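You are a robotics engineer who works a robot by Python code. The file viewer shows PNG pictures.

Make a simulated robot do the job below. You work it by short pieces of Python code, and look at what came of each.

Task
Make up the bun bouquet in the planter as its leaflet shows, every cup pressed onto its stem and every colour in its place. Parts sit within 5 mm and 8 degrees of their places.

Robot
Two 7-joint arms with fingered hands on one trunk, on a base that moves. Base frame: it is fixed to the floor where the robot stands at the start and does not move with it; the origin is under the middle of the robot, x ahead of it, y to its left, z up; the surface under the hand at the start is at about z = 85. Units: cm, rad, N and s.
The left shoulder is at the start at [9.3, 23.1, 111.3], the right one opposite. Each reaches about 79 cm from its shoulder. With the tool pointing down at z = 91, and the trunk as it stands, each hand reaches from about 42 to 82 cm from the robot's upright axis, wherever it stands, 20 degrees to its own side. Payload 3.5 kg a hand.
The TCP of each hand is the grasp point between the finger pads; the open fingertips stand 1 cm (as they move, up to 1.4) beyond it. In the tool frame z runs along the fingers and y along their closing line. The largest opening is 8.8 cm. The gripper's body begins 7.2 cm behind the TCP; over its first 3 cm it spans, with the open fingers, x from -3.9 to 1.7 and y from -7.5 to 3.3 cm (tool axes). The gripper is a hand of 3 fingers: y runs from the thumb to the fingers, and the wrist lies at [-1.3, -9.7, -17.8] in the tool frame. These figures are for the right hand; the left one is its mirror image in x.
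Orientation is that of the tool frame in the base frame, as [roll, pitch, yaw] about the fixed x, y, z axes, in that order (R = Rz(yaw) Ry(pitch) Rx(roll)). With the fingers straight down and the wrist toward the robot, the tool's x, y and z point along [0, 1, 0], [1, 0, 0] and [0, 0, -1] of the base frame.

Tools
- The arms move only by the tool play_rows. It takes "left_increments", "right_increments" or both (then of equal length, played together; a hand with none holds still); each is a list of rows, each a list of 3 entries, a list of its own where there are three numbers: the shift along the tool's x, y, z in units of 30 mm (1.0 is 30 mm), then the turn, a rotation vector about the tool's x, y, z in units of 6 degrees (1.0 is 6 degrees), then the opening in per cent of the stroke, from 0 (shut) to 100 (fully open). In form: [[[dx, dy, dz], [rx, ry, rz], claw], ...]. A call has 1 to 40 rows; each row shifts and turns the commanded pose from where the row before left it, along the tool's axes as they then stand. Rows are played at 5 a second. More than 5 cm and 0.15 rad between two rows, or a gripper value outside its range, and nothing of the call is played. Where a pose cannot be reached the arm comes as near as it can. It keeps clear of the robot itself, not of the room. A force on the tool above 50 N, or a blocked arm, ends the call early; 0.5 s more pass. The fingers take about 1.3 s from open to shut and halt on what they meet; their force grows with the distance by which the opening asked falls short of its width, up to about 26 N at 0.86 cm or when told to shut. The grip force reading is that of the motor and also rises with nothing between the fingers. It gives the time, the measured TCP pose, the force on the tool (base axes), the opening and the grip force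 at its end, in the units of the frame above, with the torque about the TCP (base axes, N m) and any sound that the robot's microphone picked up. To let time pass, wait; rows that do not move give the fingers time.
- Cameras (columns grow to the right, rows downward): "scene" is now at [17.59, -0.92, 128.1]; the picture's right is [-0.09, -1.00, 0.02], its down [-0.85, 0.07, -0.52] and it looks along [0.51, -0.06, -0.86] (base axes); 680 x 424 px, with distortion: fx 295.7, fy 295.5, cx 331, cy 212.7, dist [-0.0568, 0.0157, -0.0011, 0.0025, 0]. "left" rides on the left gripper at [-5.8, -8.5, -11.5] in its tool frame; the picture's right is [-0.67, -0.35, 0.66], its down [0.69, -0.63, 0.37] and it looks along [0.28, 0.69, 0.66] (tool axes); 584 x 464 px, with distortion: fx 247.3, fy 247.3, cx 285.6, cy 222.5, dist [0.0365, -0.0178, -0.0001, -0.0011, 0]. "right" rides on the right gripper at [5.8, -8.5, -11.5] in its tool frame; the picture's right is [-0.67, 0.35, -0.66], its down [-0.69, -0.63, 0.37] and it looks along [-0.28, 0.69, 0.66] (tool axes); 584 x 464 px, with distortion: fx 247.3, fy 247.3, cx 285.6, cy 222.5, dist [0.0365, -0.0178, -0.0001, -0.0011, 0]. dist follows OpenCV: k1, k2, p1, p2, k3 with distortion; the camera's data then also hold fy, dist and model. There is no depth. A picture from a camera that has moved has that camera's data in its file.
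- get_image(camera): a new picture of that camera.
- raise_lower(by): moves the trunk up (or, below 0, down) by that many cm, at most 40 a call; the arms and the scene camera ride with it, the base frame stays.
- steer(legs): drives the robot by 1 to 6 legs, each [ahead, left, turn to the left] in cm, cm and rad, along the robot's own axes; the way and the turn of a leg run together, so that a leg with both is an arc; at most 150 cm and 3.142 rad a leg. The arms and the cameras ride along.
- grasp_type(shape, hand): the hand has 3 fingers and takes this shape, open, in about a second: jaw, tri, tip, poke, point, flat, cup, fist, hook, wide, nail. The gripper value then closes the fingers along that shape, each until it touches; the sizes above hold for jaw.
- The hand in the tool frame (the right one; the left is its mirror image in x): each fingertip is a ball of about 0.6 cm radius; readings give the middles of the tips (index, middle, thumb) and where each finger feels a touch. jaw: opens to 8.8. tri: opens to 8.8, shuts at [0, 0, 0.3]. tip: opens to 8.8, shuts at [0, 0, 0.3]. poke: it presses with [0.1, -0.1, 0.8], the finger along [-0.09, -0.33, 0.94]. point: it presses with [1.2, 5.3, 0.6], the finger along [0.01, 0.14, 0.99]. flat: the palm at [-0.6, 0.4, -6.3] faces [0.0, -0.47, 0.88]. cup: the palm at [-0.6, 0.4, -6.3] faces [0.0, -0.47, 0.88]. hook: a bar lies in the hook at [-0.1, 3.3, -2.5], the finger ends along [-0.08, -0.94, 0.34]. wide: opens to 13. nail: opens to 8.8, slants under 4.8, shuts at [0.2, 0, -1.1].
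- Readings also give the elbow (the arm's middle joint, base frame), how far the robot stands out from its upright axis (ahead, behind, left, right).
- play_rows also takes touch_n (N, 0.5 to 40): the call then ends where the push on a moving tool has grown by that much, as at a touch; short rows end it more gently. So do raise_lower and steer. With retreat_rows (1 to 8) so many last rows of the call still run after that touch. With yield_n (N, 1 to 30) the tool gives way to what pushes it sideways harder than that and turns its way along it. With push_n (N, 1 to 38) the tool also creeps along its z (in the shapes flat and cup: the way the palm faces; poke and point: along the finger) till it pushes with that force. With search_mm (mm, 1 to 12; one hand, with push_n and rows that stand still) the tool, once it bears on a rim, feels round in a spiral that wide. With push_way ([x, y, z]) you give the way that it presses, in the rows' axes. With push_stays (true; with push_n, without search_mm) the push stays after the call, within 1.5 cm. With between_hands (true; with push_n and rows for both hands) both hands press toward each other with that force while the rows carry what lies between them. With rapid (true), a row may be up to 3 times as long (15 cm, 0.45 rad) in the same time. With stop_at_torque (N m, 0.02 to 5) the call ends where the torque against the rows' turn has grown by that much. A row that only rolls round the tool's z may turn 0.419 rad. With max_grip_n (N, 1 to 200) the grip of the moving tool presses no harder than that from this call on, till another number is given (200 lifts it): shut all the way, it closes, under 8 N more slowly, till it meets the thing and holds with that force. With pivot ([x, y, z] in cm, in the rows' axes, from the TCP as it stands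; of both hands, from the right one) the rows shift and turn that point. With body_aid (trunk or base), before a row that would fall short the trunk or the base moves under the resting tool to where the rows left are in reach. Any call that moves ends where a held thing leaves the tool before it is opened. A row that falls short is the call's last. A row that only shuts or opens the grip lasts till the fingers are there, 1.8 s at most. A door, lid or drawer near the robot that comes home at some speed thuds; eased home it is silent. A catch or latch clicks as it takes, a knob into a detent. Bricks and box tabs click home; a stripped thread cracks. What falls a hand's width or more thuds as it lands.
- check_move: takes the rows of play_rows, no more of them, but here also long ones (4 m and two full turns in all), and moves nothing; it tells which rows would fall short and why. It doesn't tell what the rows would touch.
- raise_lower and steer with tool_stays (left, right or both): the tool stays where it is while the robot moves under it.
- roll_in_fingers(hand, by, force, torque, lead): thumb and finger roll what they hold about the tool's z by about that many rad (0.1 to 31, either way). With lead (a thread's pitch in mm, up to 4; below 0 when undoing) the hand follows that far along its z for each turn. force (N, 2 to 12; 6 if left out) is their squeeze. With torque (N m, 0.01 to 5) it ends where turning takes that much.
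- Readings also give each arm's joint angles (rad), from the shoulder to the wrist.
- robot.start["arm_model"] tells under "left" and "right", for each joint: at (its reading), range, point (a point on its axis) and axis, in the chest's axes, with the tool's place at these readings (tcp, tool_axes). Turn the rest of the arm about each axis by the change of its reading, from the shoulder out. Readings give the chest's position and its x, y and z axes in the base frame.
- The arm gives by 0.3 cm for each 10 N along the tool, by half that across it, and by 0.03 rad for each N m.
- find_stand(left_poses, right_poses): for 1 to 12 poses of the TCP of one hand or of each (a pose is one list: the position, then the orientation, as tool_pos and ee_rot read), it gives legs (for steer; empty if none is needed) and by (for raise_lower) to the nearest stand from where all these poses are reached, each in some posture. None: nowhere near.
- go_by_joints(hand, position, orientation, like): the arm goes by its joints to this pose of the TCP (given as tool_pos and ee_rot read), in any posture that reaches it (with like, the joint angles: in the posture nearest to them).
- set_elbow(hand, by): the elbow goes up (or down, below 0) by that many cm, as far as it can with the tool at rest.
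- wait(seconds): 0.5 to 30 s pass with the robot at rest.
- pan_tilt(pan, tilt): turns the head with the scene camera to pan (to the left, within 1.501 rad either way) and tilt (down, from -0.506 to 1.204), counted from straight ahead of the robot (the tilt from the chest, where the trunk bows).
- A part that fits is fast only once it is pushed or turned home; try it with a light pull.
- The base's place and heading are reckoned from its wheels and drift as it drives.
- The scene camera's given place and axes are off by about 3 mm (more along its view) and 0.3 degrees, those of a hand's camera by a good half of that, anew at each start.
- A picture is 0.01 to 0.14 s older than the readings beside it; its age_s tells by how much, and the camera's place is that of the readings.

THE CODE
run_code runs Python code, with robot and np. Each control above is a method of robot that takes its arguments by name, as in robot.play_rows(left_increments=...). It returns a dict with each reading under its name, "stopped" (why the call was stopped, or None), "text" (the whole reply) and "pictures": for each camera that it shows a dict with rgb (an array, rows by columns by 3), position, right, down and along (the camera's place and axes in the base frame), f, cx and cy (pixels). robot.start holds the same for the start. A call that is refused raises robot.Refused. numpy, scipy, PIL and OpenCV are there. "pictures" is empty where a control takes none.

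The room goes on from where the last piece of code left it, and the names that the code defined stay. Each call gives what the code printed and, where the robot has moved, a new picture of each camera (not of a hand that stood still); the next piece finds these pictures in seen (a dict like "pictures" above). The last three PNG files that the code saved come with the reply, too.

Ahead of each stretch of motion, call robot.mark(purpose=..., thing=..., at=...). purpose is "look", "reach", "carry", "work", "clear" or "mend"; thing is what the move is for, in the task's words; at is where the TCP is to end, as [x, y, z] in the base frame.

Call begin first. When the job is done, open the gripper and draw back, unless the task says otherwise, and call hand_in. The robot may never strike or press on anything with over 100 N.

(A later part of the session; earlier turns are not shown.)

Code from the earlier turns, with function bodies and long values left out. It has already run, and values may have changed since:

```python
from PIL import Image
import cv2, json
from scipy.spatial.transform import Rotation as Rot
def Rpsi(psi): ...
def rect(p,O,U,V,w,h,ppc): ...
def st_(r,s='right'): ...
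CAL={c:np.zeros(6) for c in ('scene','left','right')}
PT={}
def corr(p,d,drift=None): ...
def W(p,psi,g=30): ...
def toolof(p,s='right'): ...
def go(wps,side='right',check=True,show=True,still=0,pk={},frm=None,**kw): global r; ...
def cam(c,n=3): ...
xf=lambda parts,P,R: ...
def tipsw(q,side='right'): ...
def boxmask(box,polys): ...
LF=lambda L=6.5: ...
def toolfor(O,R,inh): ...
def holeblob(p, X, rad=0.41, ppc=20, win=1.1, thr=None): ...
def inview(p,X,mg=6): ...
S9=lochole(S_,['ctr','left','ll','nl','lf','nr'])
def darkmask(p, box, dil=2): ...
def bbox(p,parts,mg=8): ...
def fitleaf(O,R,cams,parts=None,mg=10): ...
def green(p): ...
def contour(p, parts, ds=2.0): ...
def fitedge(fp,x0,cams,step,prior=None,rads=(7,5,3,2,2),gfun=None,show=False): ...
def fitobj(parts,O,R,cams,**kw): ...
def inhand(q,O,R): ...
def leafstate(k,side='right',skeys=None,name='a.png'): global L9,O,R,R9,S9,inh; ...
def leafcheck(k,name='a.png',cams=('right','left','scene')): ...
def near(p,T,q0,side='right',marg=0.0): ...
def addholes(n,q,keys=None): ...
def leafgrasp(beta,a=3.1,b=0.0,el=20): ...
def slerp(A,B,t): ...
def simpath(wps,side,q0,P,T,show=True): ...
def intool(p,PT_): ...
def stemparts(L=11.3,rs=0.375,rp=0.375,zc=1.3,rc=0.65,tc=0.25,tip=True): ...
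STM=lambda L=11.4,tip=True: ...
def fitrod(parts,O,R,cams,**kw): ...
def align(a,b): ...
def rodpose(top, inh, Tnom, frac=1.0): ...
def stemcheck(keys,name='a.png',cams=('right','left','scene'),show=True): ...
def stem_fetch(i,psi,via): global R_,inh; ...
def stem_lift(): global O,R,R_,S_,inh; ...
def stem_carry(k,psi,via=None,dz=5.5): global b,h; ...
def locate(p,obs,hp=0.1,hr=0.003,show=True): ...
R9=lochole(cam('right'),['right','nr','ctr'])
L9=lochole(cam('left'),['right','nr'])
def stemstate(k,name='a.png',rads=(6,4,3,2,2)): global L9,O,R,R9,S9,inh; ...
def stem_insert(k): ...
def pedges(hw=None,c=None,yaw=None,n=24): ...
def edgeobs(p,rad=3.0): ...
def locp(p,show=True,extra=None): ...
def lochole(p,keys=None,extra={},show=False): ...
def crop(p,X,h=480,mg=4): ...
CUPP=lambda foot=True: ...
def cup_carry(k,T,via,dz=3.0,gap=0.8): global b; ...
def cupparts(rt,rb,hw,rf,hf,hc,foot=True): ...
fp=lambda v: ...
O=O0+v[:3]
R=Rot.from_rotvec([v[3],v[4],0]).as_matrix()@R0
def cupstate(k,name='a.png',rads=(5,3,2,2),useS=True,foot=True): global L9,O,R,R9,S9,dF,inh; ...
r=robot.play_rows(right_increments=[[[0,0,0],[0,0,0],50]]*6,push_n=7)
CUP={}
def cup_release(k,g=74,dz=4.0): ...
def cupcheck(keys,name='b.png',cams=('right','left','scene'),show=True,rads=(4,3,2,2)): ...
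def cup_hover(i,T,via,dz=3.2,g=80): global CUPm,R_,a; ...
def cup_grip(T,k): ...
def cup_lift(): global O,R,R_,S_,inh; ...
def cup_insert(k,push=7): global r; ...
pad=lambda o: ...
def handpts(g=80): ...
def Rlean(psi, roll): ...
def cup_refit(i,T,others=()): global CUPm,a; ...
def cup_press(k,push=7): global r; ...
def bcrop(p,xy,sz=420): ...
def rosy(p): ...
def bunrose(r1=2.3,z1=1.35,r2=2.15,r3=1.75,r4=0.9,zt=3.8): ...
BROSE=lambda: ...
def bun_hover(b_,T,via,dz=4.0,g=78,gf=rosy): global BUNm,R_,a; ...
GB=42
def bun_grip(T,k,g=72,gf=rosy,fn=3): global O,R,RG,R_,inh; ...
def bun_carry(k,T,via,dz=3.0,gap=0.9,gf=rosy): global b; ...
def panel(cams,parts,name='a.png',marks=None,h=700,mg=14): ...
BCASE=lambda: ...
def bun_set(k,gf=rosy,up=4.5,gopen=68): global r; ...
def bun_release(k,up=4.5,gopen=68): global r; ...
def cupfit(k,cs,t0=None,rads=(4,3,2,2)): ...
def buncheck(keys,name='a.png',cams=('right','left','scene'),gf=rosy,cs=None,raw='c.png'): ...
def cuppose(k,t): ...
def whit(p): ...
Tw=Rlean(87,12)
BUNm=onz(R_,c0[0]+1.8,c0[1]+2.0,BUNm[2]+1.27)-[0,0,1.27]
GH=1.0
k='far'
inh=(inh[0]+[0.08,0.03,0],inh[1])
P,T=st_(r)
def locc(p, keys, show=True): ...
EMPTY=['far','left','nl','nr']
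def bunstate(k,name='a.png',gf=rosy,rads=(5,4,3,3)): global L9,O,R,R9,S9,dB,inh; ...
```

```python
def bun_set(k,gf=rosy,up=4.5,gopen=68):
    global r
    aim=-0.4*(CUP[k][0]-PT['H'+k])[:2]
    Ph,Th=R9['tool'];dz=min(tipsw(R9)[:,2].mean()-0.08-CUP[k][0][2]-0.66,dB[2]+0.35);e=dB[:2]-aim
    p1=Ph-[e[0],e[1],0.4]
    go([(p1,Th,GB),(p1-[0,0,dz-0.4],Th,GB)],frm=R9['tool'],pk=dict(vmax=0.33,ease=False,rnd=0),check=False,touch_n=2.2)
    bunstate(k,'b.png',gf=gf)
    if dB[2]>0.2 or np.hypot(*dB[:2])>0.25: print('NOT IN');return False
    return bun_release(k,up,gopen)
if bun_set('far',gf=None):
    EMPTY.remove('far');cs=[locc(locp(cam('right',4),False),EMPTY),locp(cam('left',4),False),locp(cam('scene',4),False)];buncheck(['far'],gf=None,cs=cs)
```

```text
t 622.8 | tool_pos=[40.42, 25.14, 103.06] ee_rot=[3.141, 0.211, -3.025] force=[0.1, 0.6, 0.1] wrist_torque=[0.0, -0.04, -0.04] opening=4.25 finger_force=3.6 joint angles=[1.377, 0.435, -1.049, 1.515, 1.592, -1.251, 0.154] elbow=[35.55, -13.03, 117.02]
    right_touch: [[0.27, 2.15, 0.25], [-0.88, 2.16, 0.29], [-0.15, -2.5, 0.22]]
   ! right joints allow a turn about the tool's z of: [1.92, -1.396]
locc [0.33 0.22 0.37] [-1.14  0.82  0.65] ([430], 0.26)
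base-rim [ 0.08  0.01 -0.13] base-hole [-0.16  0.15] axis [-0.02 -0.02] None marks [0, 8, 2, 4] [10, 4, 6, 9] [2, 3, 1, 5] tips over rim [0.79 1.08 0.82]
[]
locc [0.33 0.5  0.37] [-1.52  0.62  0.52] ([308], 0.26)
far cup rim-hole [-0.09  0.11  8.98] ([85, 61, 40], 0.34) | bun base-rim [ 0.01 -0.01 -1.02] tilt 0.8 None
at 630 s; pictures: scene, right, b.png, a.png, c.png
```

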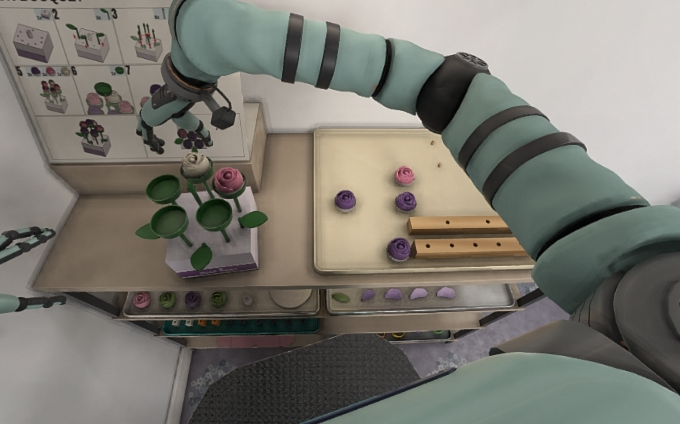

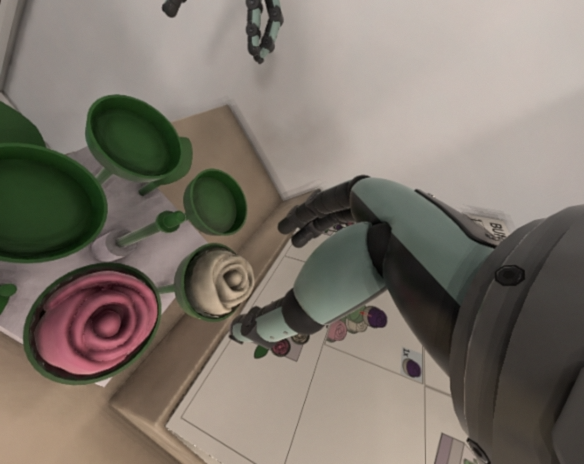

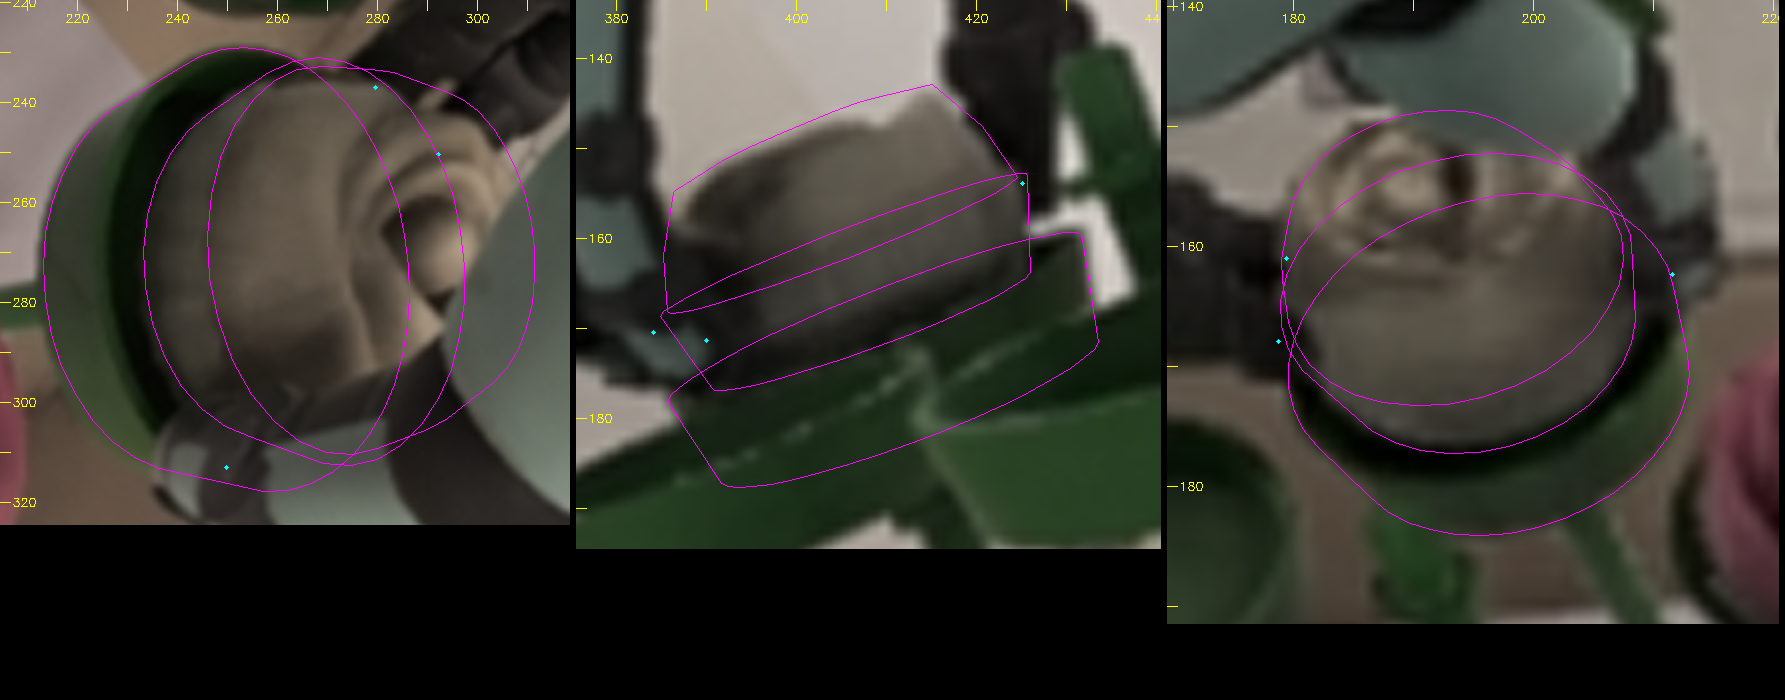

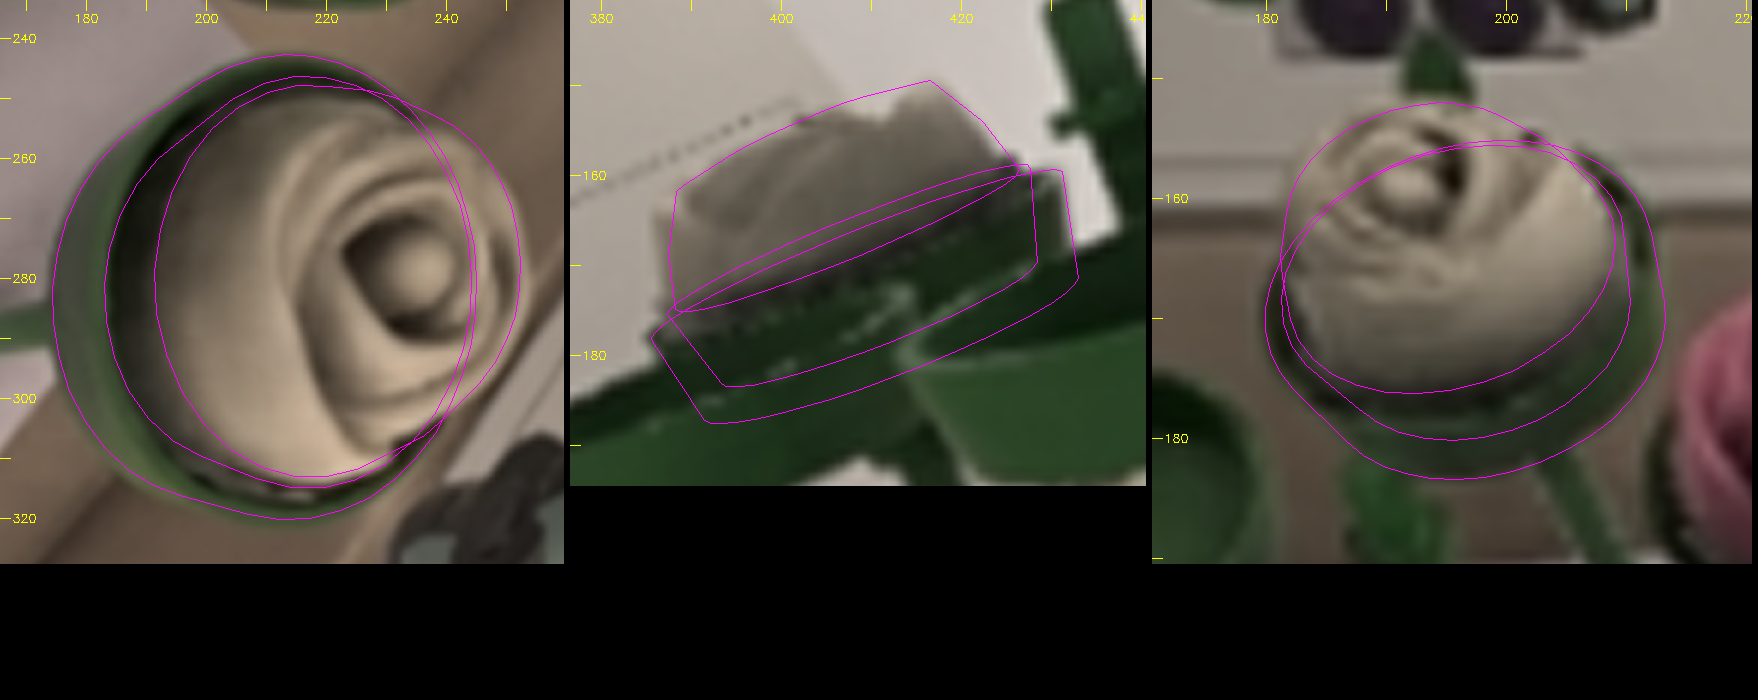

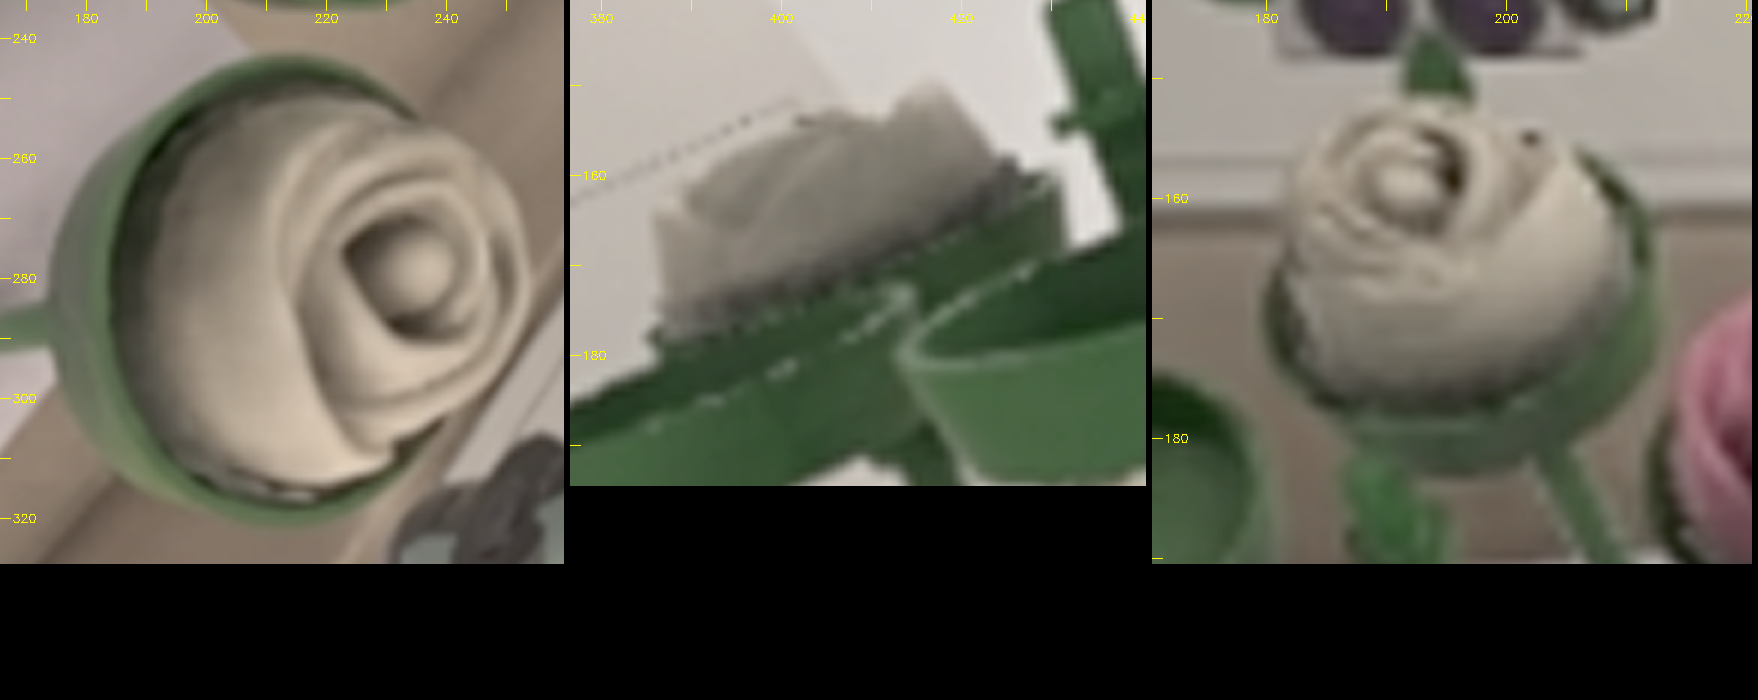

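```python
def topview(p,k,dz=0.12,ppc=100,hw=3.3):
    c=CUP[k][0]+[0,0,dz];im=rect(p,c+[hw,hw,0],[0,-1,0],[-1,0,0],2*hw,2*hw,ppc);im=(255*(im/255.)**0.6).astype(np.uint8).copy();m=int(hw*ppc)
    for rr in (2.8,2.47): cv2.circle(im,(m,m),int(rr*ppc),(255,255,0),1)
    h=PT['H'+k]-c;cv2.circle(im,(int(m-h[1]*ppc),int(m-h[0]*ppc)),4,(255,0,0),-1);cv2.circle(im,(m,m),3,(255,255,0),-1);return im
Rtop=cs[0];t,c=cupfit('right',cs);print(CUP['right'][0]-PT['Hright'],c,Rtop['position'])
Image.fromarray(np.concatenate([topview(Rtop,'right'),topview(Rtop,'far')],1)).save('a.png')
Tb=Rpsi(45)
bun_hover('p2',Tb,[(np.array([43,10,108.5]),Rlean(80,8),74)],g=76)
```

```text
[-0.3  -0.34  8.97] ([184, 51, 35], 0.18) [ 33.34  15.21 117.47]
t 633.6 | tool_pos=[50.84, -17.02, 90.85] ee_rot=[3.138, 0.003, 2.362] force=[-0.3, -0.8, 0.5] wrist_torque=[-0.02, 0.01, -0.05] opening=6.82 finger_force=0.1 joint angles=[0.635, 1.351, -0.824, 1.772, 1.546, -0.782, 0.225] elbow=[23.56, -42.67, 116.31]
   ! right joints allow a turn about the tool's z of: [1.745, -4.189]
bun seen off by [-0.09 -0.22] ([88], 0.73)
at 634 s; pictures: scene, right, a.png, c.png
```

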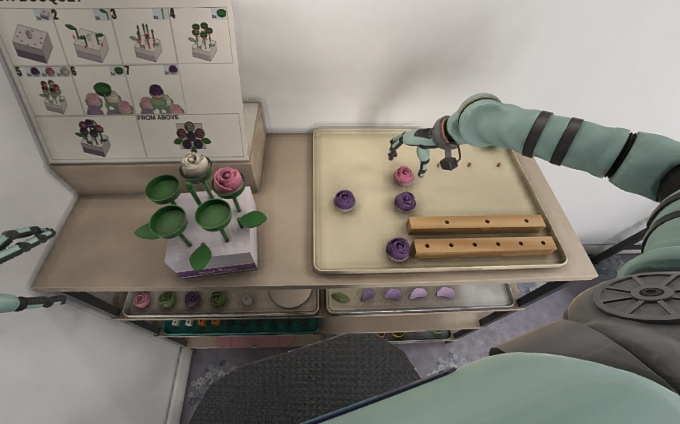

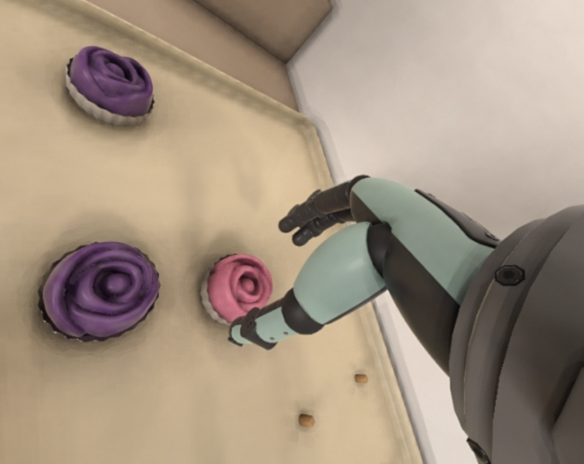

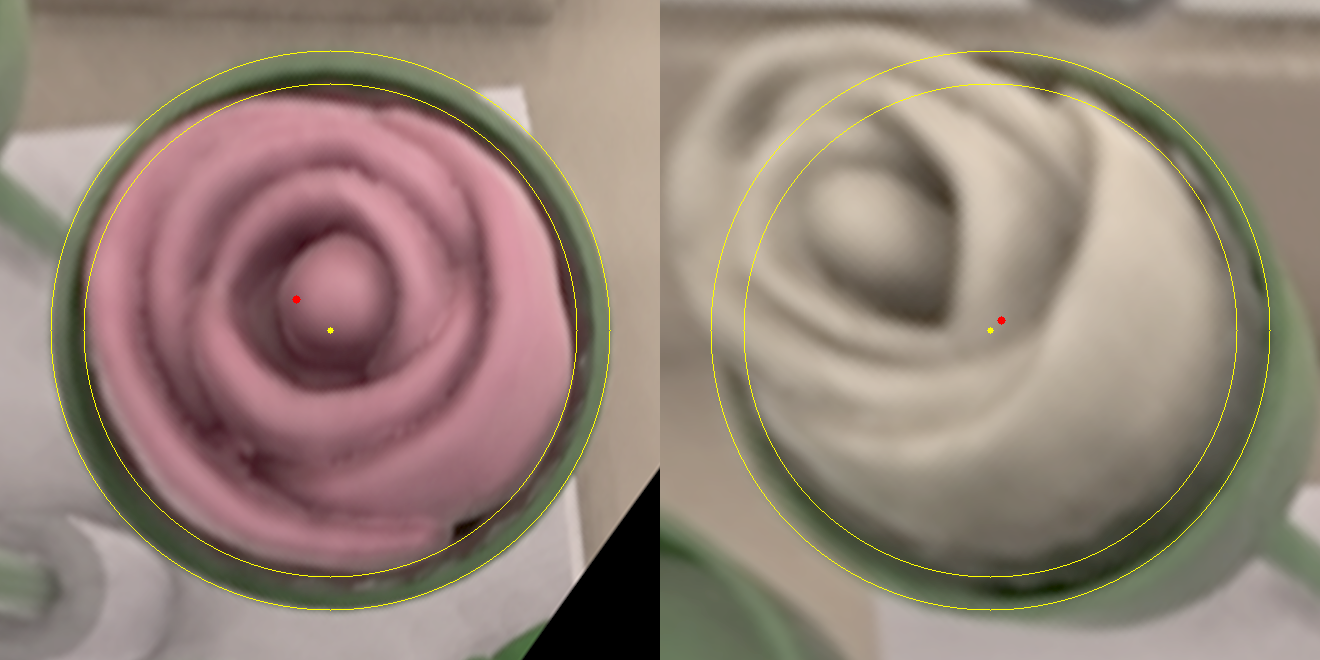

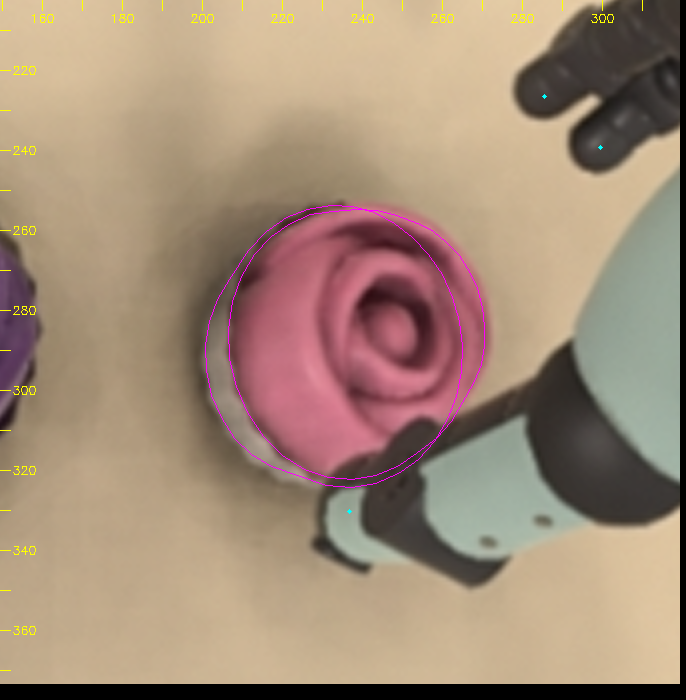

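```python
k='left';bun_grip(Tb,k,g=72,fn=3.5)
assert not r['stopped'] and r['right_opening']>4.0 and np.linalg.norm(inh[0]-[-0.2,0.1,1.3])<0.45
P,T=st_(r)
bun_carry('left',Rpsi(50),[(P+[-2,2,7],T,GB),W((41,6,108.3),48,GB)],dz=4.0)
```

```text
t 639.6 | tool_pos=[50.87, -17.13, 86.67] ee_rot=[-3.14, -0.003, 2.362] force=[0.4, -0.2, 0.0] wrist_torque=[0.0, 0.01, 0.02] opening=4.33 finger_force=3.5 joint angles=[0.593, 1.278, -0.846, 1.689, 1.506, -0.724, 0.157] elbow=[23.6, -41.83, 114.14]
    right_touch: [[0.5, 2.05, 0.31], [-0.69, 2.04, 0.18], [0.03, -2.69, 0.12]]
   ! right joints allow a turn about the tool's z of: [2.094, -4.014]
   tips [[0.48, 2.61, 0.3], [-0.9, 2.56, 0.34], [-0.02, -3.12, 0.19]]
t 641.1 | tool_pos=[50.82, -17.08, 89.76] ee_rot=[-3.14, -0.003, 2.362] force=[-0.2, 0.0, -0.1] wrist_torque=[-0.02, 0.01, 0.02] opening=4.3 finger_force=3.3 joint angles=[0.625, 1.332, -0.829, 1.745, 1.552, -0.773, 0.199] elbow=[23.59, -42.71, 115.7]
    right_touch: [[0.5, 2.08, 0.33], [-0.77, 2.08, 0.23], [-0.05, -2.62, 0.14]]
   ! right joints allow a turn about the tool's z of: [1.745, -4.189]
in hand [0.13 0.09 1.29] [-0.06 -0.07 -1.  ] ([70], 0.4) tips [[0.49, 2.48, 0.32], [-0.96, 2.49, 0.31], [0.05, -3.11, 0.25]]
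t 647.7 | tool_pos=[36.54, 29.6, 104.11] ee_rot=[-3.074, 0.059, 2.444] force=[-0.1, -0.6, -0.6] wrist_torque=[0.02, -0.01, -0.01] opening=4.28 finger_force=3.8 joint angles=[1.576, 0.23, -1.189, 1.435, 1.45, -1.578, 1.379] elbow=[33.9, -5.72, 121.06]
    right_touch: [[0.51, 2.07, 0.24], [-0.72, 2.1, 0.23], [0.05, -2.61, 0.19]]
   ! right joints allow a turn about the tool's z of: [1.222, -1.571]
locc [0.54 0.04 0.41] [-0.01  2.06  0.03] ([226], 0.15)
base-rim [-0.17  0.03  1.04] base-hole [ 0.   -0.09] axis [0.05 0.  ] ([66, 52, 30], 0.62) marks [4, 5, 2, 1] [9, 4, 11, 7] [2, 5, 13, 10] tips over rim [1.69 1.83 2.05]
at 650 s; pictures: scene, right, b.png, a.png
```

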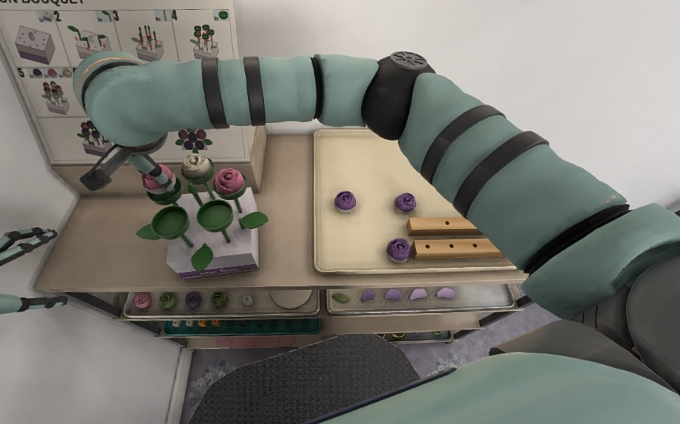

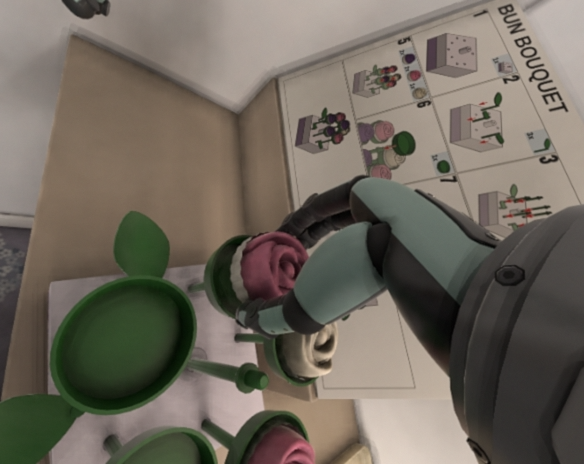

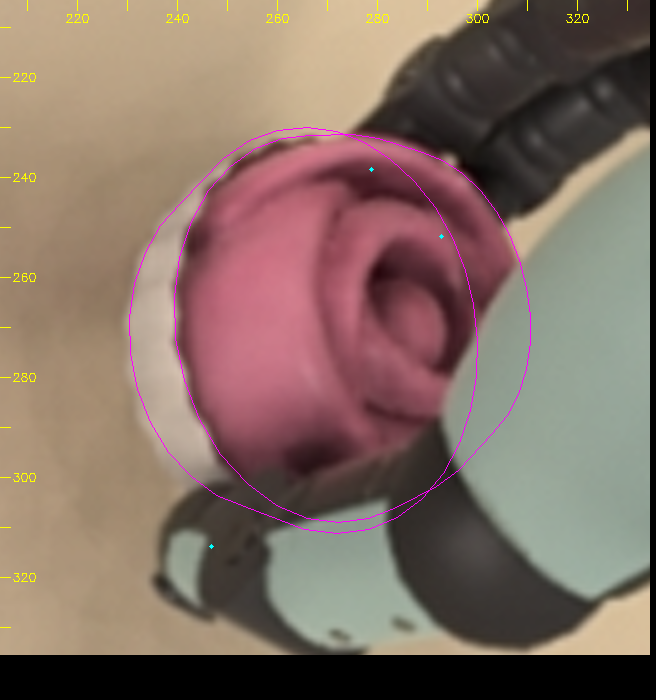

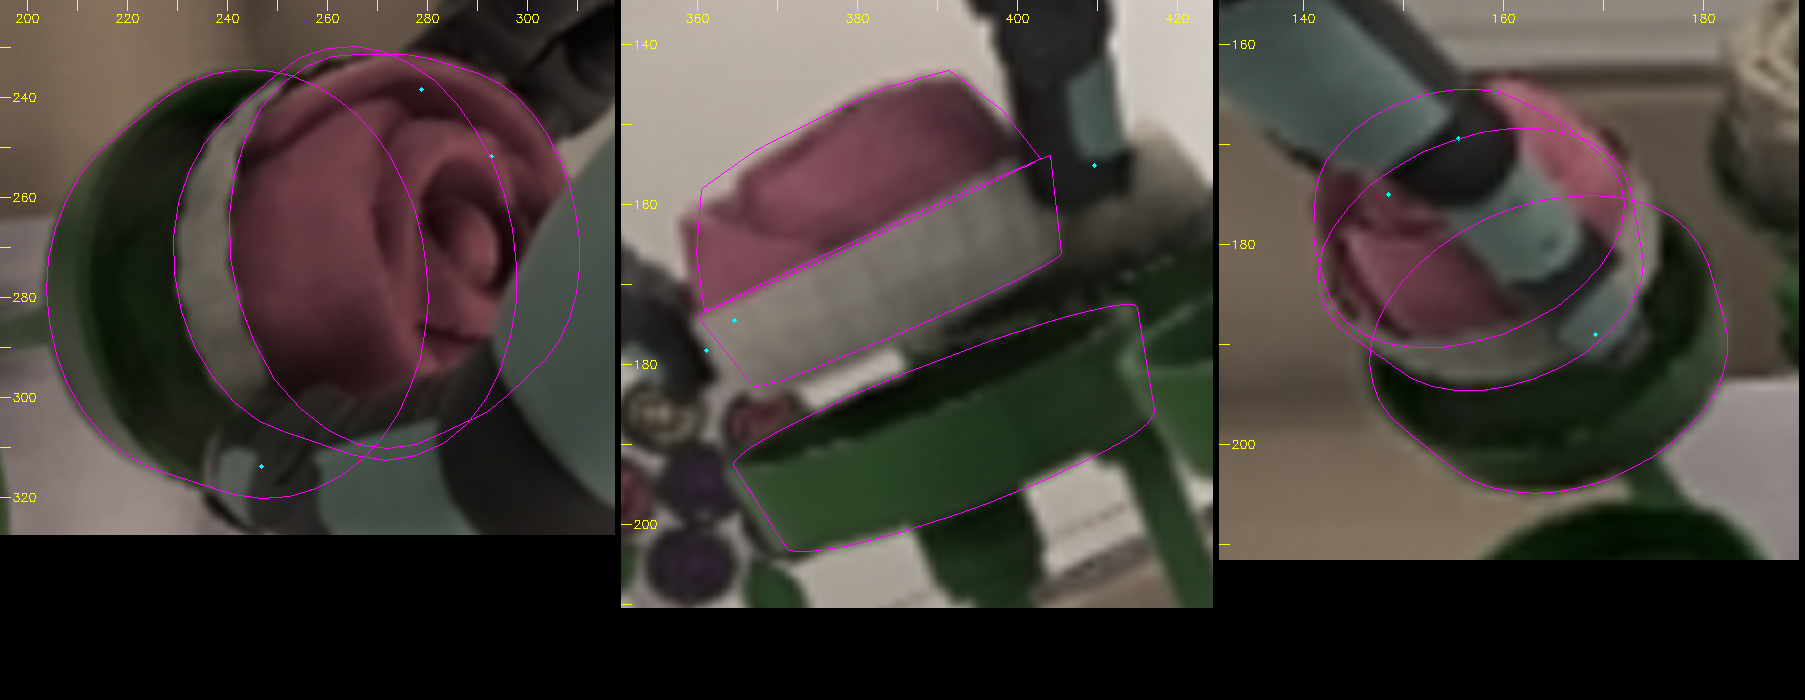

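```python
def locc(p,keys,show=True):
    p=corr(p['raw'],CAL['right'])|{'raw':p['raw'],'tool':toolof(p['raw'],'right'),'n':0}
    ps=sum([xf(CUPP(False),*CUP[j]) for j in keys if inview(p,CUP[j][0],-20)],[]);c0=np.array(p['position'])
    fp=lambda v:[(X-c0)@Rot.from_rotvec(v[3:]).as_matrix().T+c0+v[:3] for X in ps]
    v,c=fitedge(fp,np.zeros(6),[p],[.03]*3+[.0003]*3,rads=(7,5,4,3,2,2),prior=lambda v:np.concatenate([v[:3]/0.15,np.repeat(v[3:]/0.004,12)]))
    A=Rot.from_rotvec(v[3:]).as_matrix().T;q=dict(p);mv=lambda X:c0+A@(X-c0-v[:3])
    q.update(position=mv(c0),right=A@p['right'],down=A@p['down'],along=A@p['along']);q['tool']=(mv(p['tool'][0]),A@p['tool'][1])
    if show: print('locc',v[:3],np.degrees(v[3:]),c)
    return q
def bun_inhand(q,T0,gf=rosy,name='b.png'):
    # T0: tool orientation at the pick, where the bun stood level
    Ph,Th=q['tool'];Rh=T0.T;t=np.array(r['right_fingertips']);yc=(t[:2,1].mean()+t[2,1])/2+0.08
    o0=np.array([-0.15,yc,0.3])-GH*Rh[:,2];v=np.zeros(3);c=None
    if gf is not None: v,c=fitedge(lambda v:xf(BROSE(),Ph+Th@(o0+v),Th@Rh),v,[q],[.03]*3,rads=(6,4,3,3),gfun=gf,prior=lambda v:np.repeat(v/np.array([0.2,0.08,0.08]),8))
    print('in hand',o0+v,c);return (o0+v,Rh)
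inh=bun_inhand(R9,Tb)
bunstate('left',gf=None)
```

```text
in hand [-0.03 -0.07  1.28] ([66], 0.56)
locc [ 0.1  -0.05  0.19] [-0.01  0.01  0.02] ([218], 0.07)
base-rim [ 0.2  -0.13  0.71] base-hole [ 0.36 -0.25] axis [-0.    0.09] None marks 0 [9, 2, 10, 7] [3, 5, 13, 9] tips over rim [1.46 1.56 1.93]
at 653 s; pictures: a.png
```

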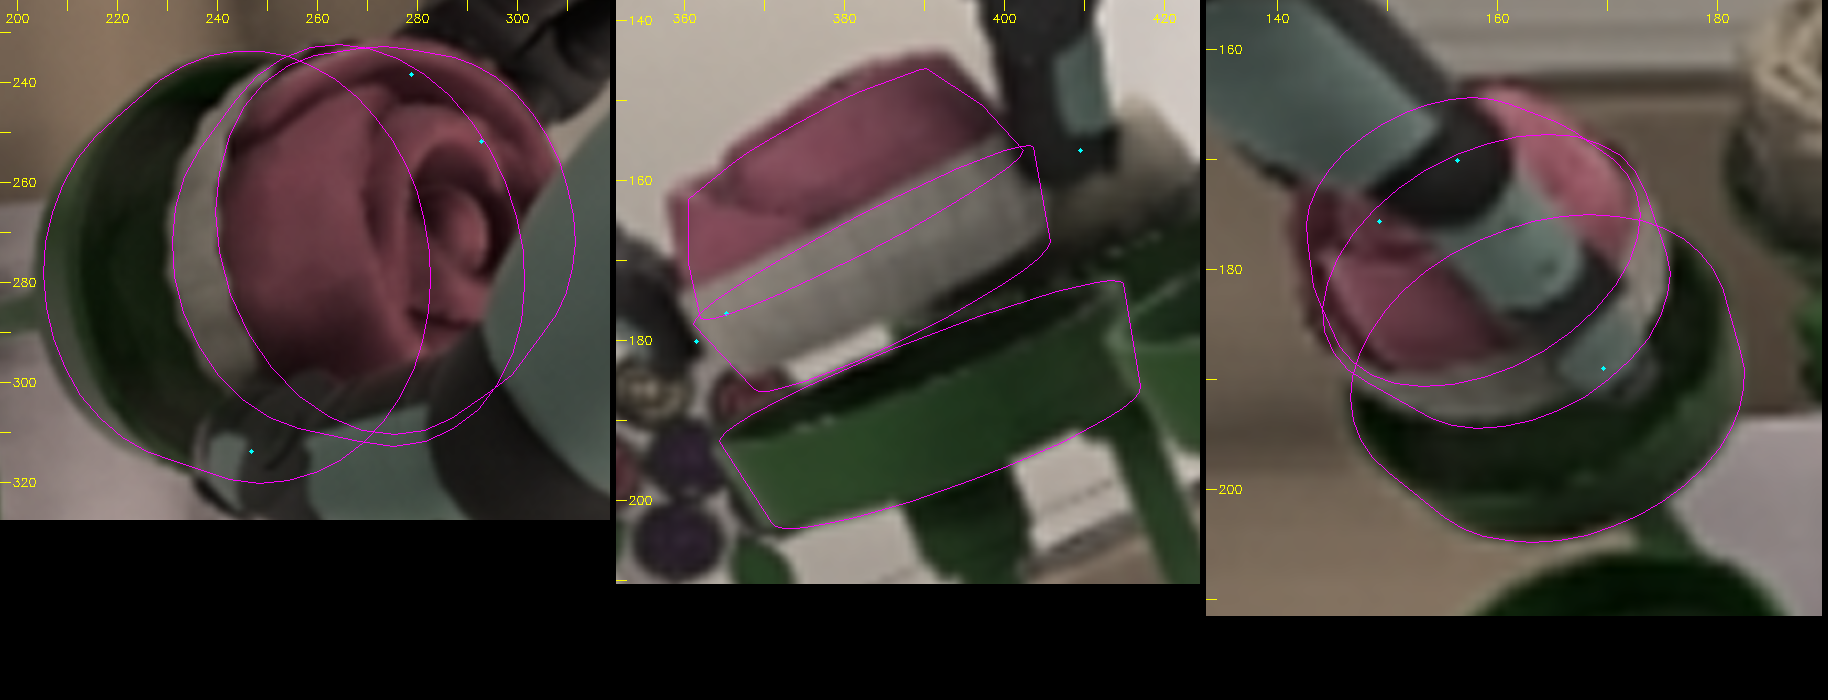

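```python
def bunstate(k,name='a.png',gf=rosy,rads=(5,4,3,3)):
    global R9,L9,S9,O,R,inh,dB
    L9=locp(cam('left'),False);S9=locp(cam('scene'),False);R9=locc(cam('right'),EMPTY,False)
    Ph,Th=R9['tool'];cams=[R9,L9,S9];O,R=Ph+Th@inh[0],Th@inh[1];c=None
    if gf is not None:
        O,R,c=fitrod(BROSE(),O,R,cams,rads=rads,gfun=gf,prior=lambda v:np.array([v[0]/0.3,v[1]/0.3,v[2]/0.3,v[3]/0.01,v[4]/0.01]))
        # the hand picture is weak in depth: slide it along its line of sight to agree with the bun's known place in the hand
        d=O-R9['position'];d/=np.linalg.norm(d);s=(O-(Ph+Th@inh[0]))@d;R9['position']=R9['position']+s*d;R9['tool']=(Ph+s*d,Th);inh=inhand(R9,O,R)
    Co,Cr=CUP[k];dB=O-Co
    print('base-rim',dB,'base-hole',(O-PT['H'+k])[:2],'axis',R[:2,2],c,'in hand',inh[0],inh[1][:,2],'tips over rim',tipsw(R9)[:,2]-Co[2])
    panel(cams,xf(BROSE()+BCASE(),O,R)+xf(CUPP(False),Co,Cr),name,mg=8,marks=[(tipsw(R9),(0,255,255))])
inh=(np.array([0.1,-0.03,1.29]),Tb.T@Rot.from_rotvec(Tb@[0,-0.08,0]).as_matrix());print(inh[1][:,2])
bunstate('left')
```

```text
[ 0.08  0.   -1.  ]
base-rim [-0.11 -0.13  0.98] base-hole [ 0.05 -0.25] axis [0.05 0.06] ([66, 52, 31], 0.47) in hand [ 0.05 -0.09  1.31] [-0.06  0.01 -1.  ] tips over rim [1.76 1.86 2.23]
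at 657 s; pictures: a.png
```

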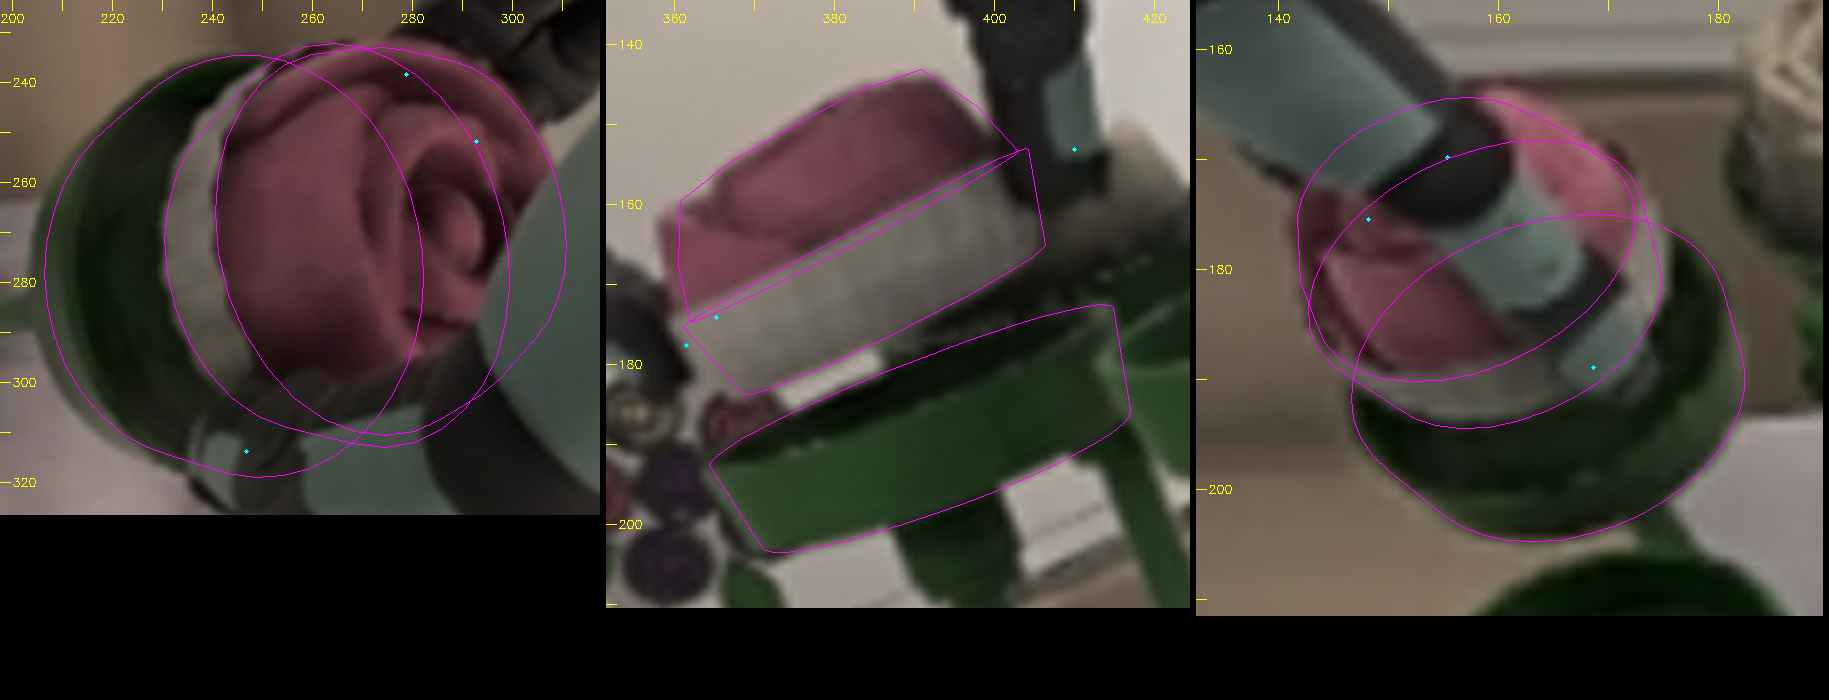

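```python
def bun_set(k,gf=rosy,up=4.5,gopen=68,level=0.8):
    global r
    Co,Cr=CUP[k];aim=-0.4*(Co-PT['H'+k]);aim[2]=0
    Ph,Th=R9['tool'];p1,T1=rodpose(Co+aim+[0,0,0.55],inh,Th,level)
    tz=(p1+np.array(r['right_fingertips'])@T1.T)[:,2];dz=min(tz.mean()-0.08-Co[2]-0.66,0.55+0.35)
    go([(p1,T1,GB),(p1-[0,0,dz],T1,GB)],frm=R9['tool'],pk=dict(vmax=0.33,wmax=0.03,ease=False,rnd=0),check=False,touch_n=2.2)
    bunstate(k,'b.png',gf=gf)
    if dB[2]>0.25 or np.hypot(*dB[:2])>0.25: print('NOT IN');return False
    return bun_release(k,up,gopen)
def bun_done(k,gf=rosy):
    EMPTY.remove(k);cs=[locc(cam('right',4),EMPTY+[k]),locp(cam('left',4),False),locp(cam('scene',4),False)];return buncheck([k],gf=gf,cs=cs)
inh=(inh[0]+R9['tool'][1].T@[0,0.06,0],inh[1])
if bun_set('left'): cs=bun_done('left')
```

```text
t 660.0 | tool_pos=[36.77, 29.67, 102.95] ee_rot=[-3.133, 0.054, 2.441] force=[-0.5, -0.1, 0.3] wrist_torque=[0.02, 0.0, -0.02] opening=4.28 finger_force=2.9 joint angles=[1.534, 0.248, -1.206, 1.491, 1.344, -1.527, 1.408] elbow=[34.02, -6.55, 119.82]
    right_touch: [[0.47, 2.12, 0.29], [-0.62, 2.09, 0.18], [0.01, -2.69, 0.19]]
   ! right joints allow a turn about the tool's z of: [1.222, -1.571]
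base-rim [-0.06 -0.09 -0.16] base-hole [ 0.1  -0.22] axis [0.04 0.01] ([65, 48, 26], 0.49) in hand [ 0.08 -0.12  1.34] [-0.08  0.03 -1.  ] tips over rim [0.82 0.91 0.96]
[]
locc [ 0.11 -0.29  0.19] [-0.    0.    2.01] ([221], 0.09)
left cup rim-hole [ 0.15 -0.11  8.98] ([58, 34, 27], 0.46) | bun base-rim [ 0.22  0.07 -1.05] tilt 2.1 ([84, 43, 34], 0.56)
at 667 s; pictures: scene, right, b.png, a.png, c.png
```

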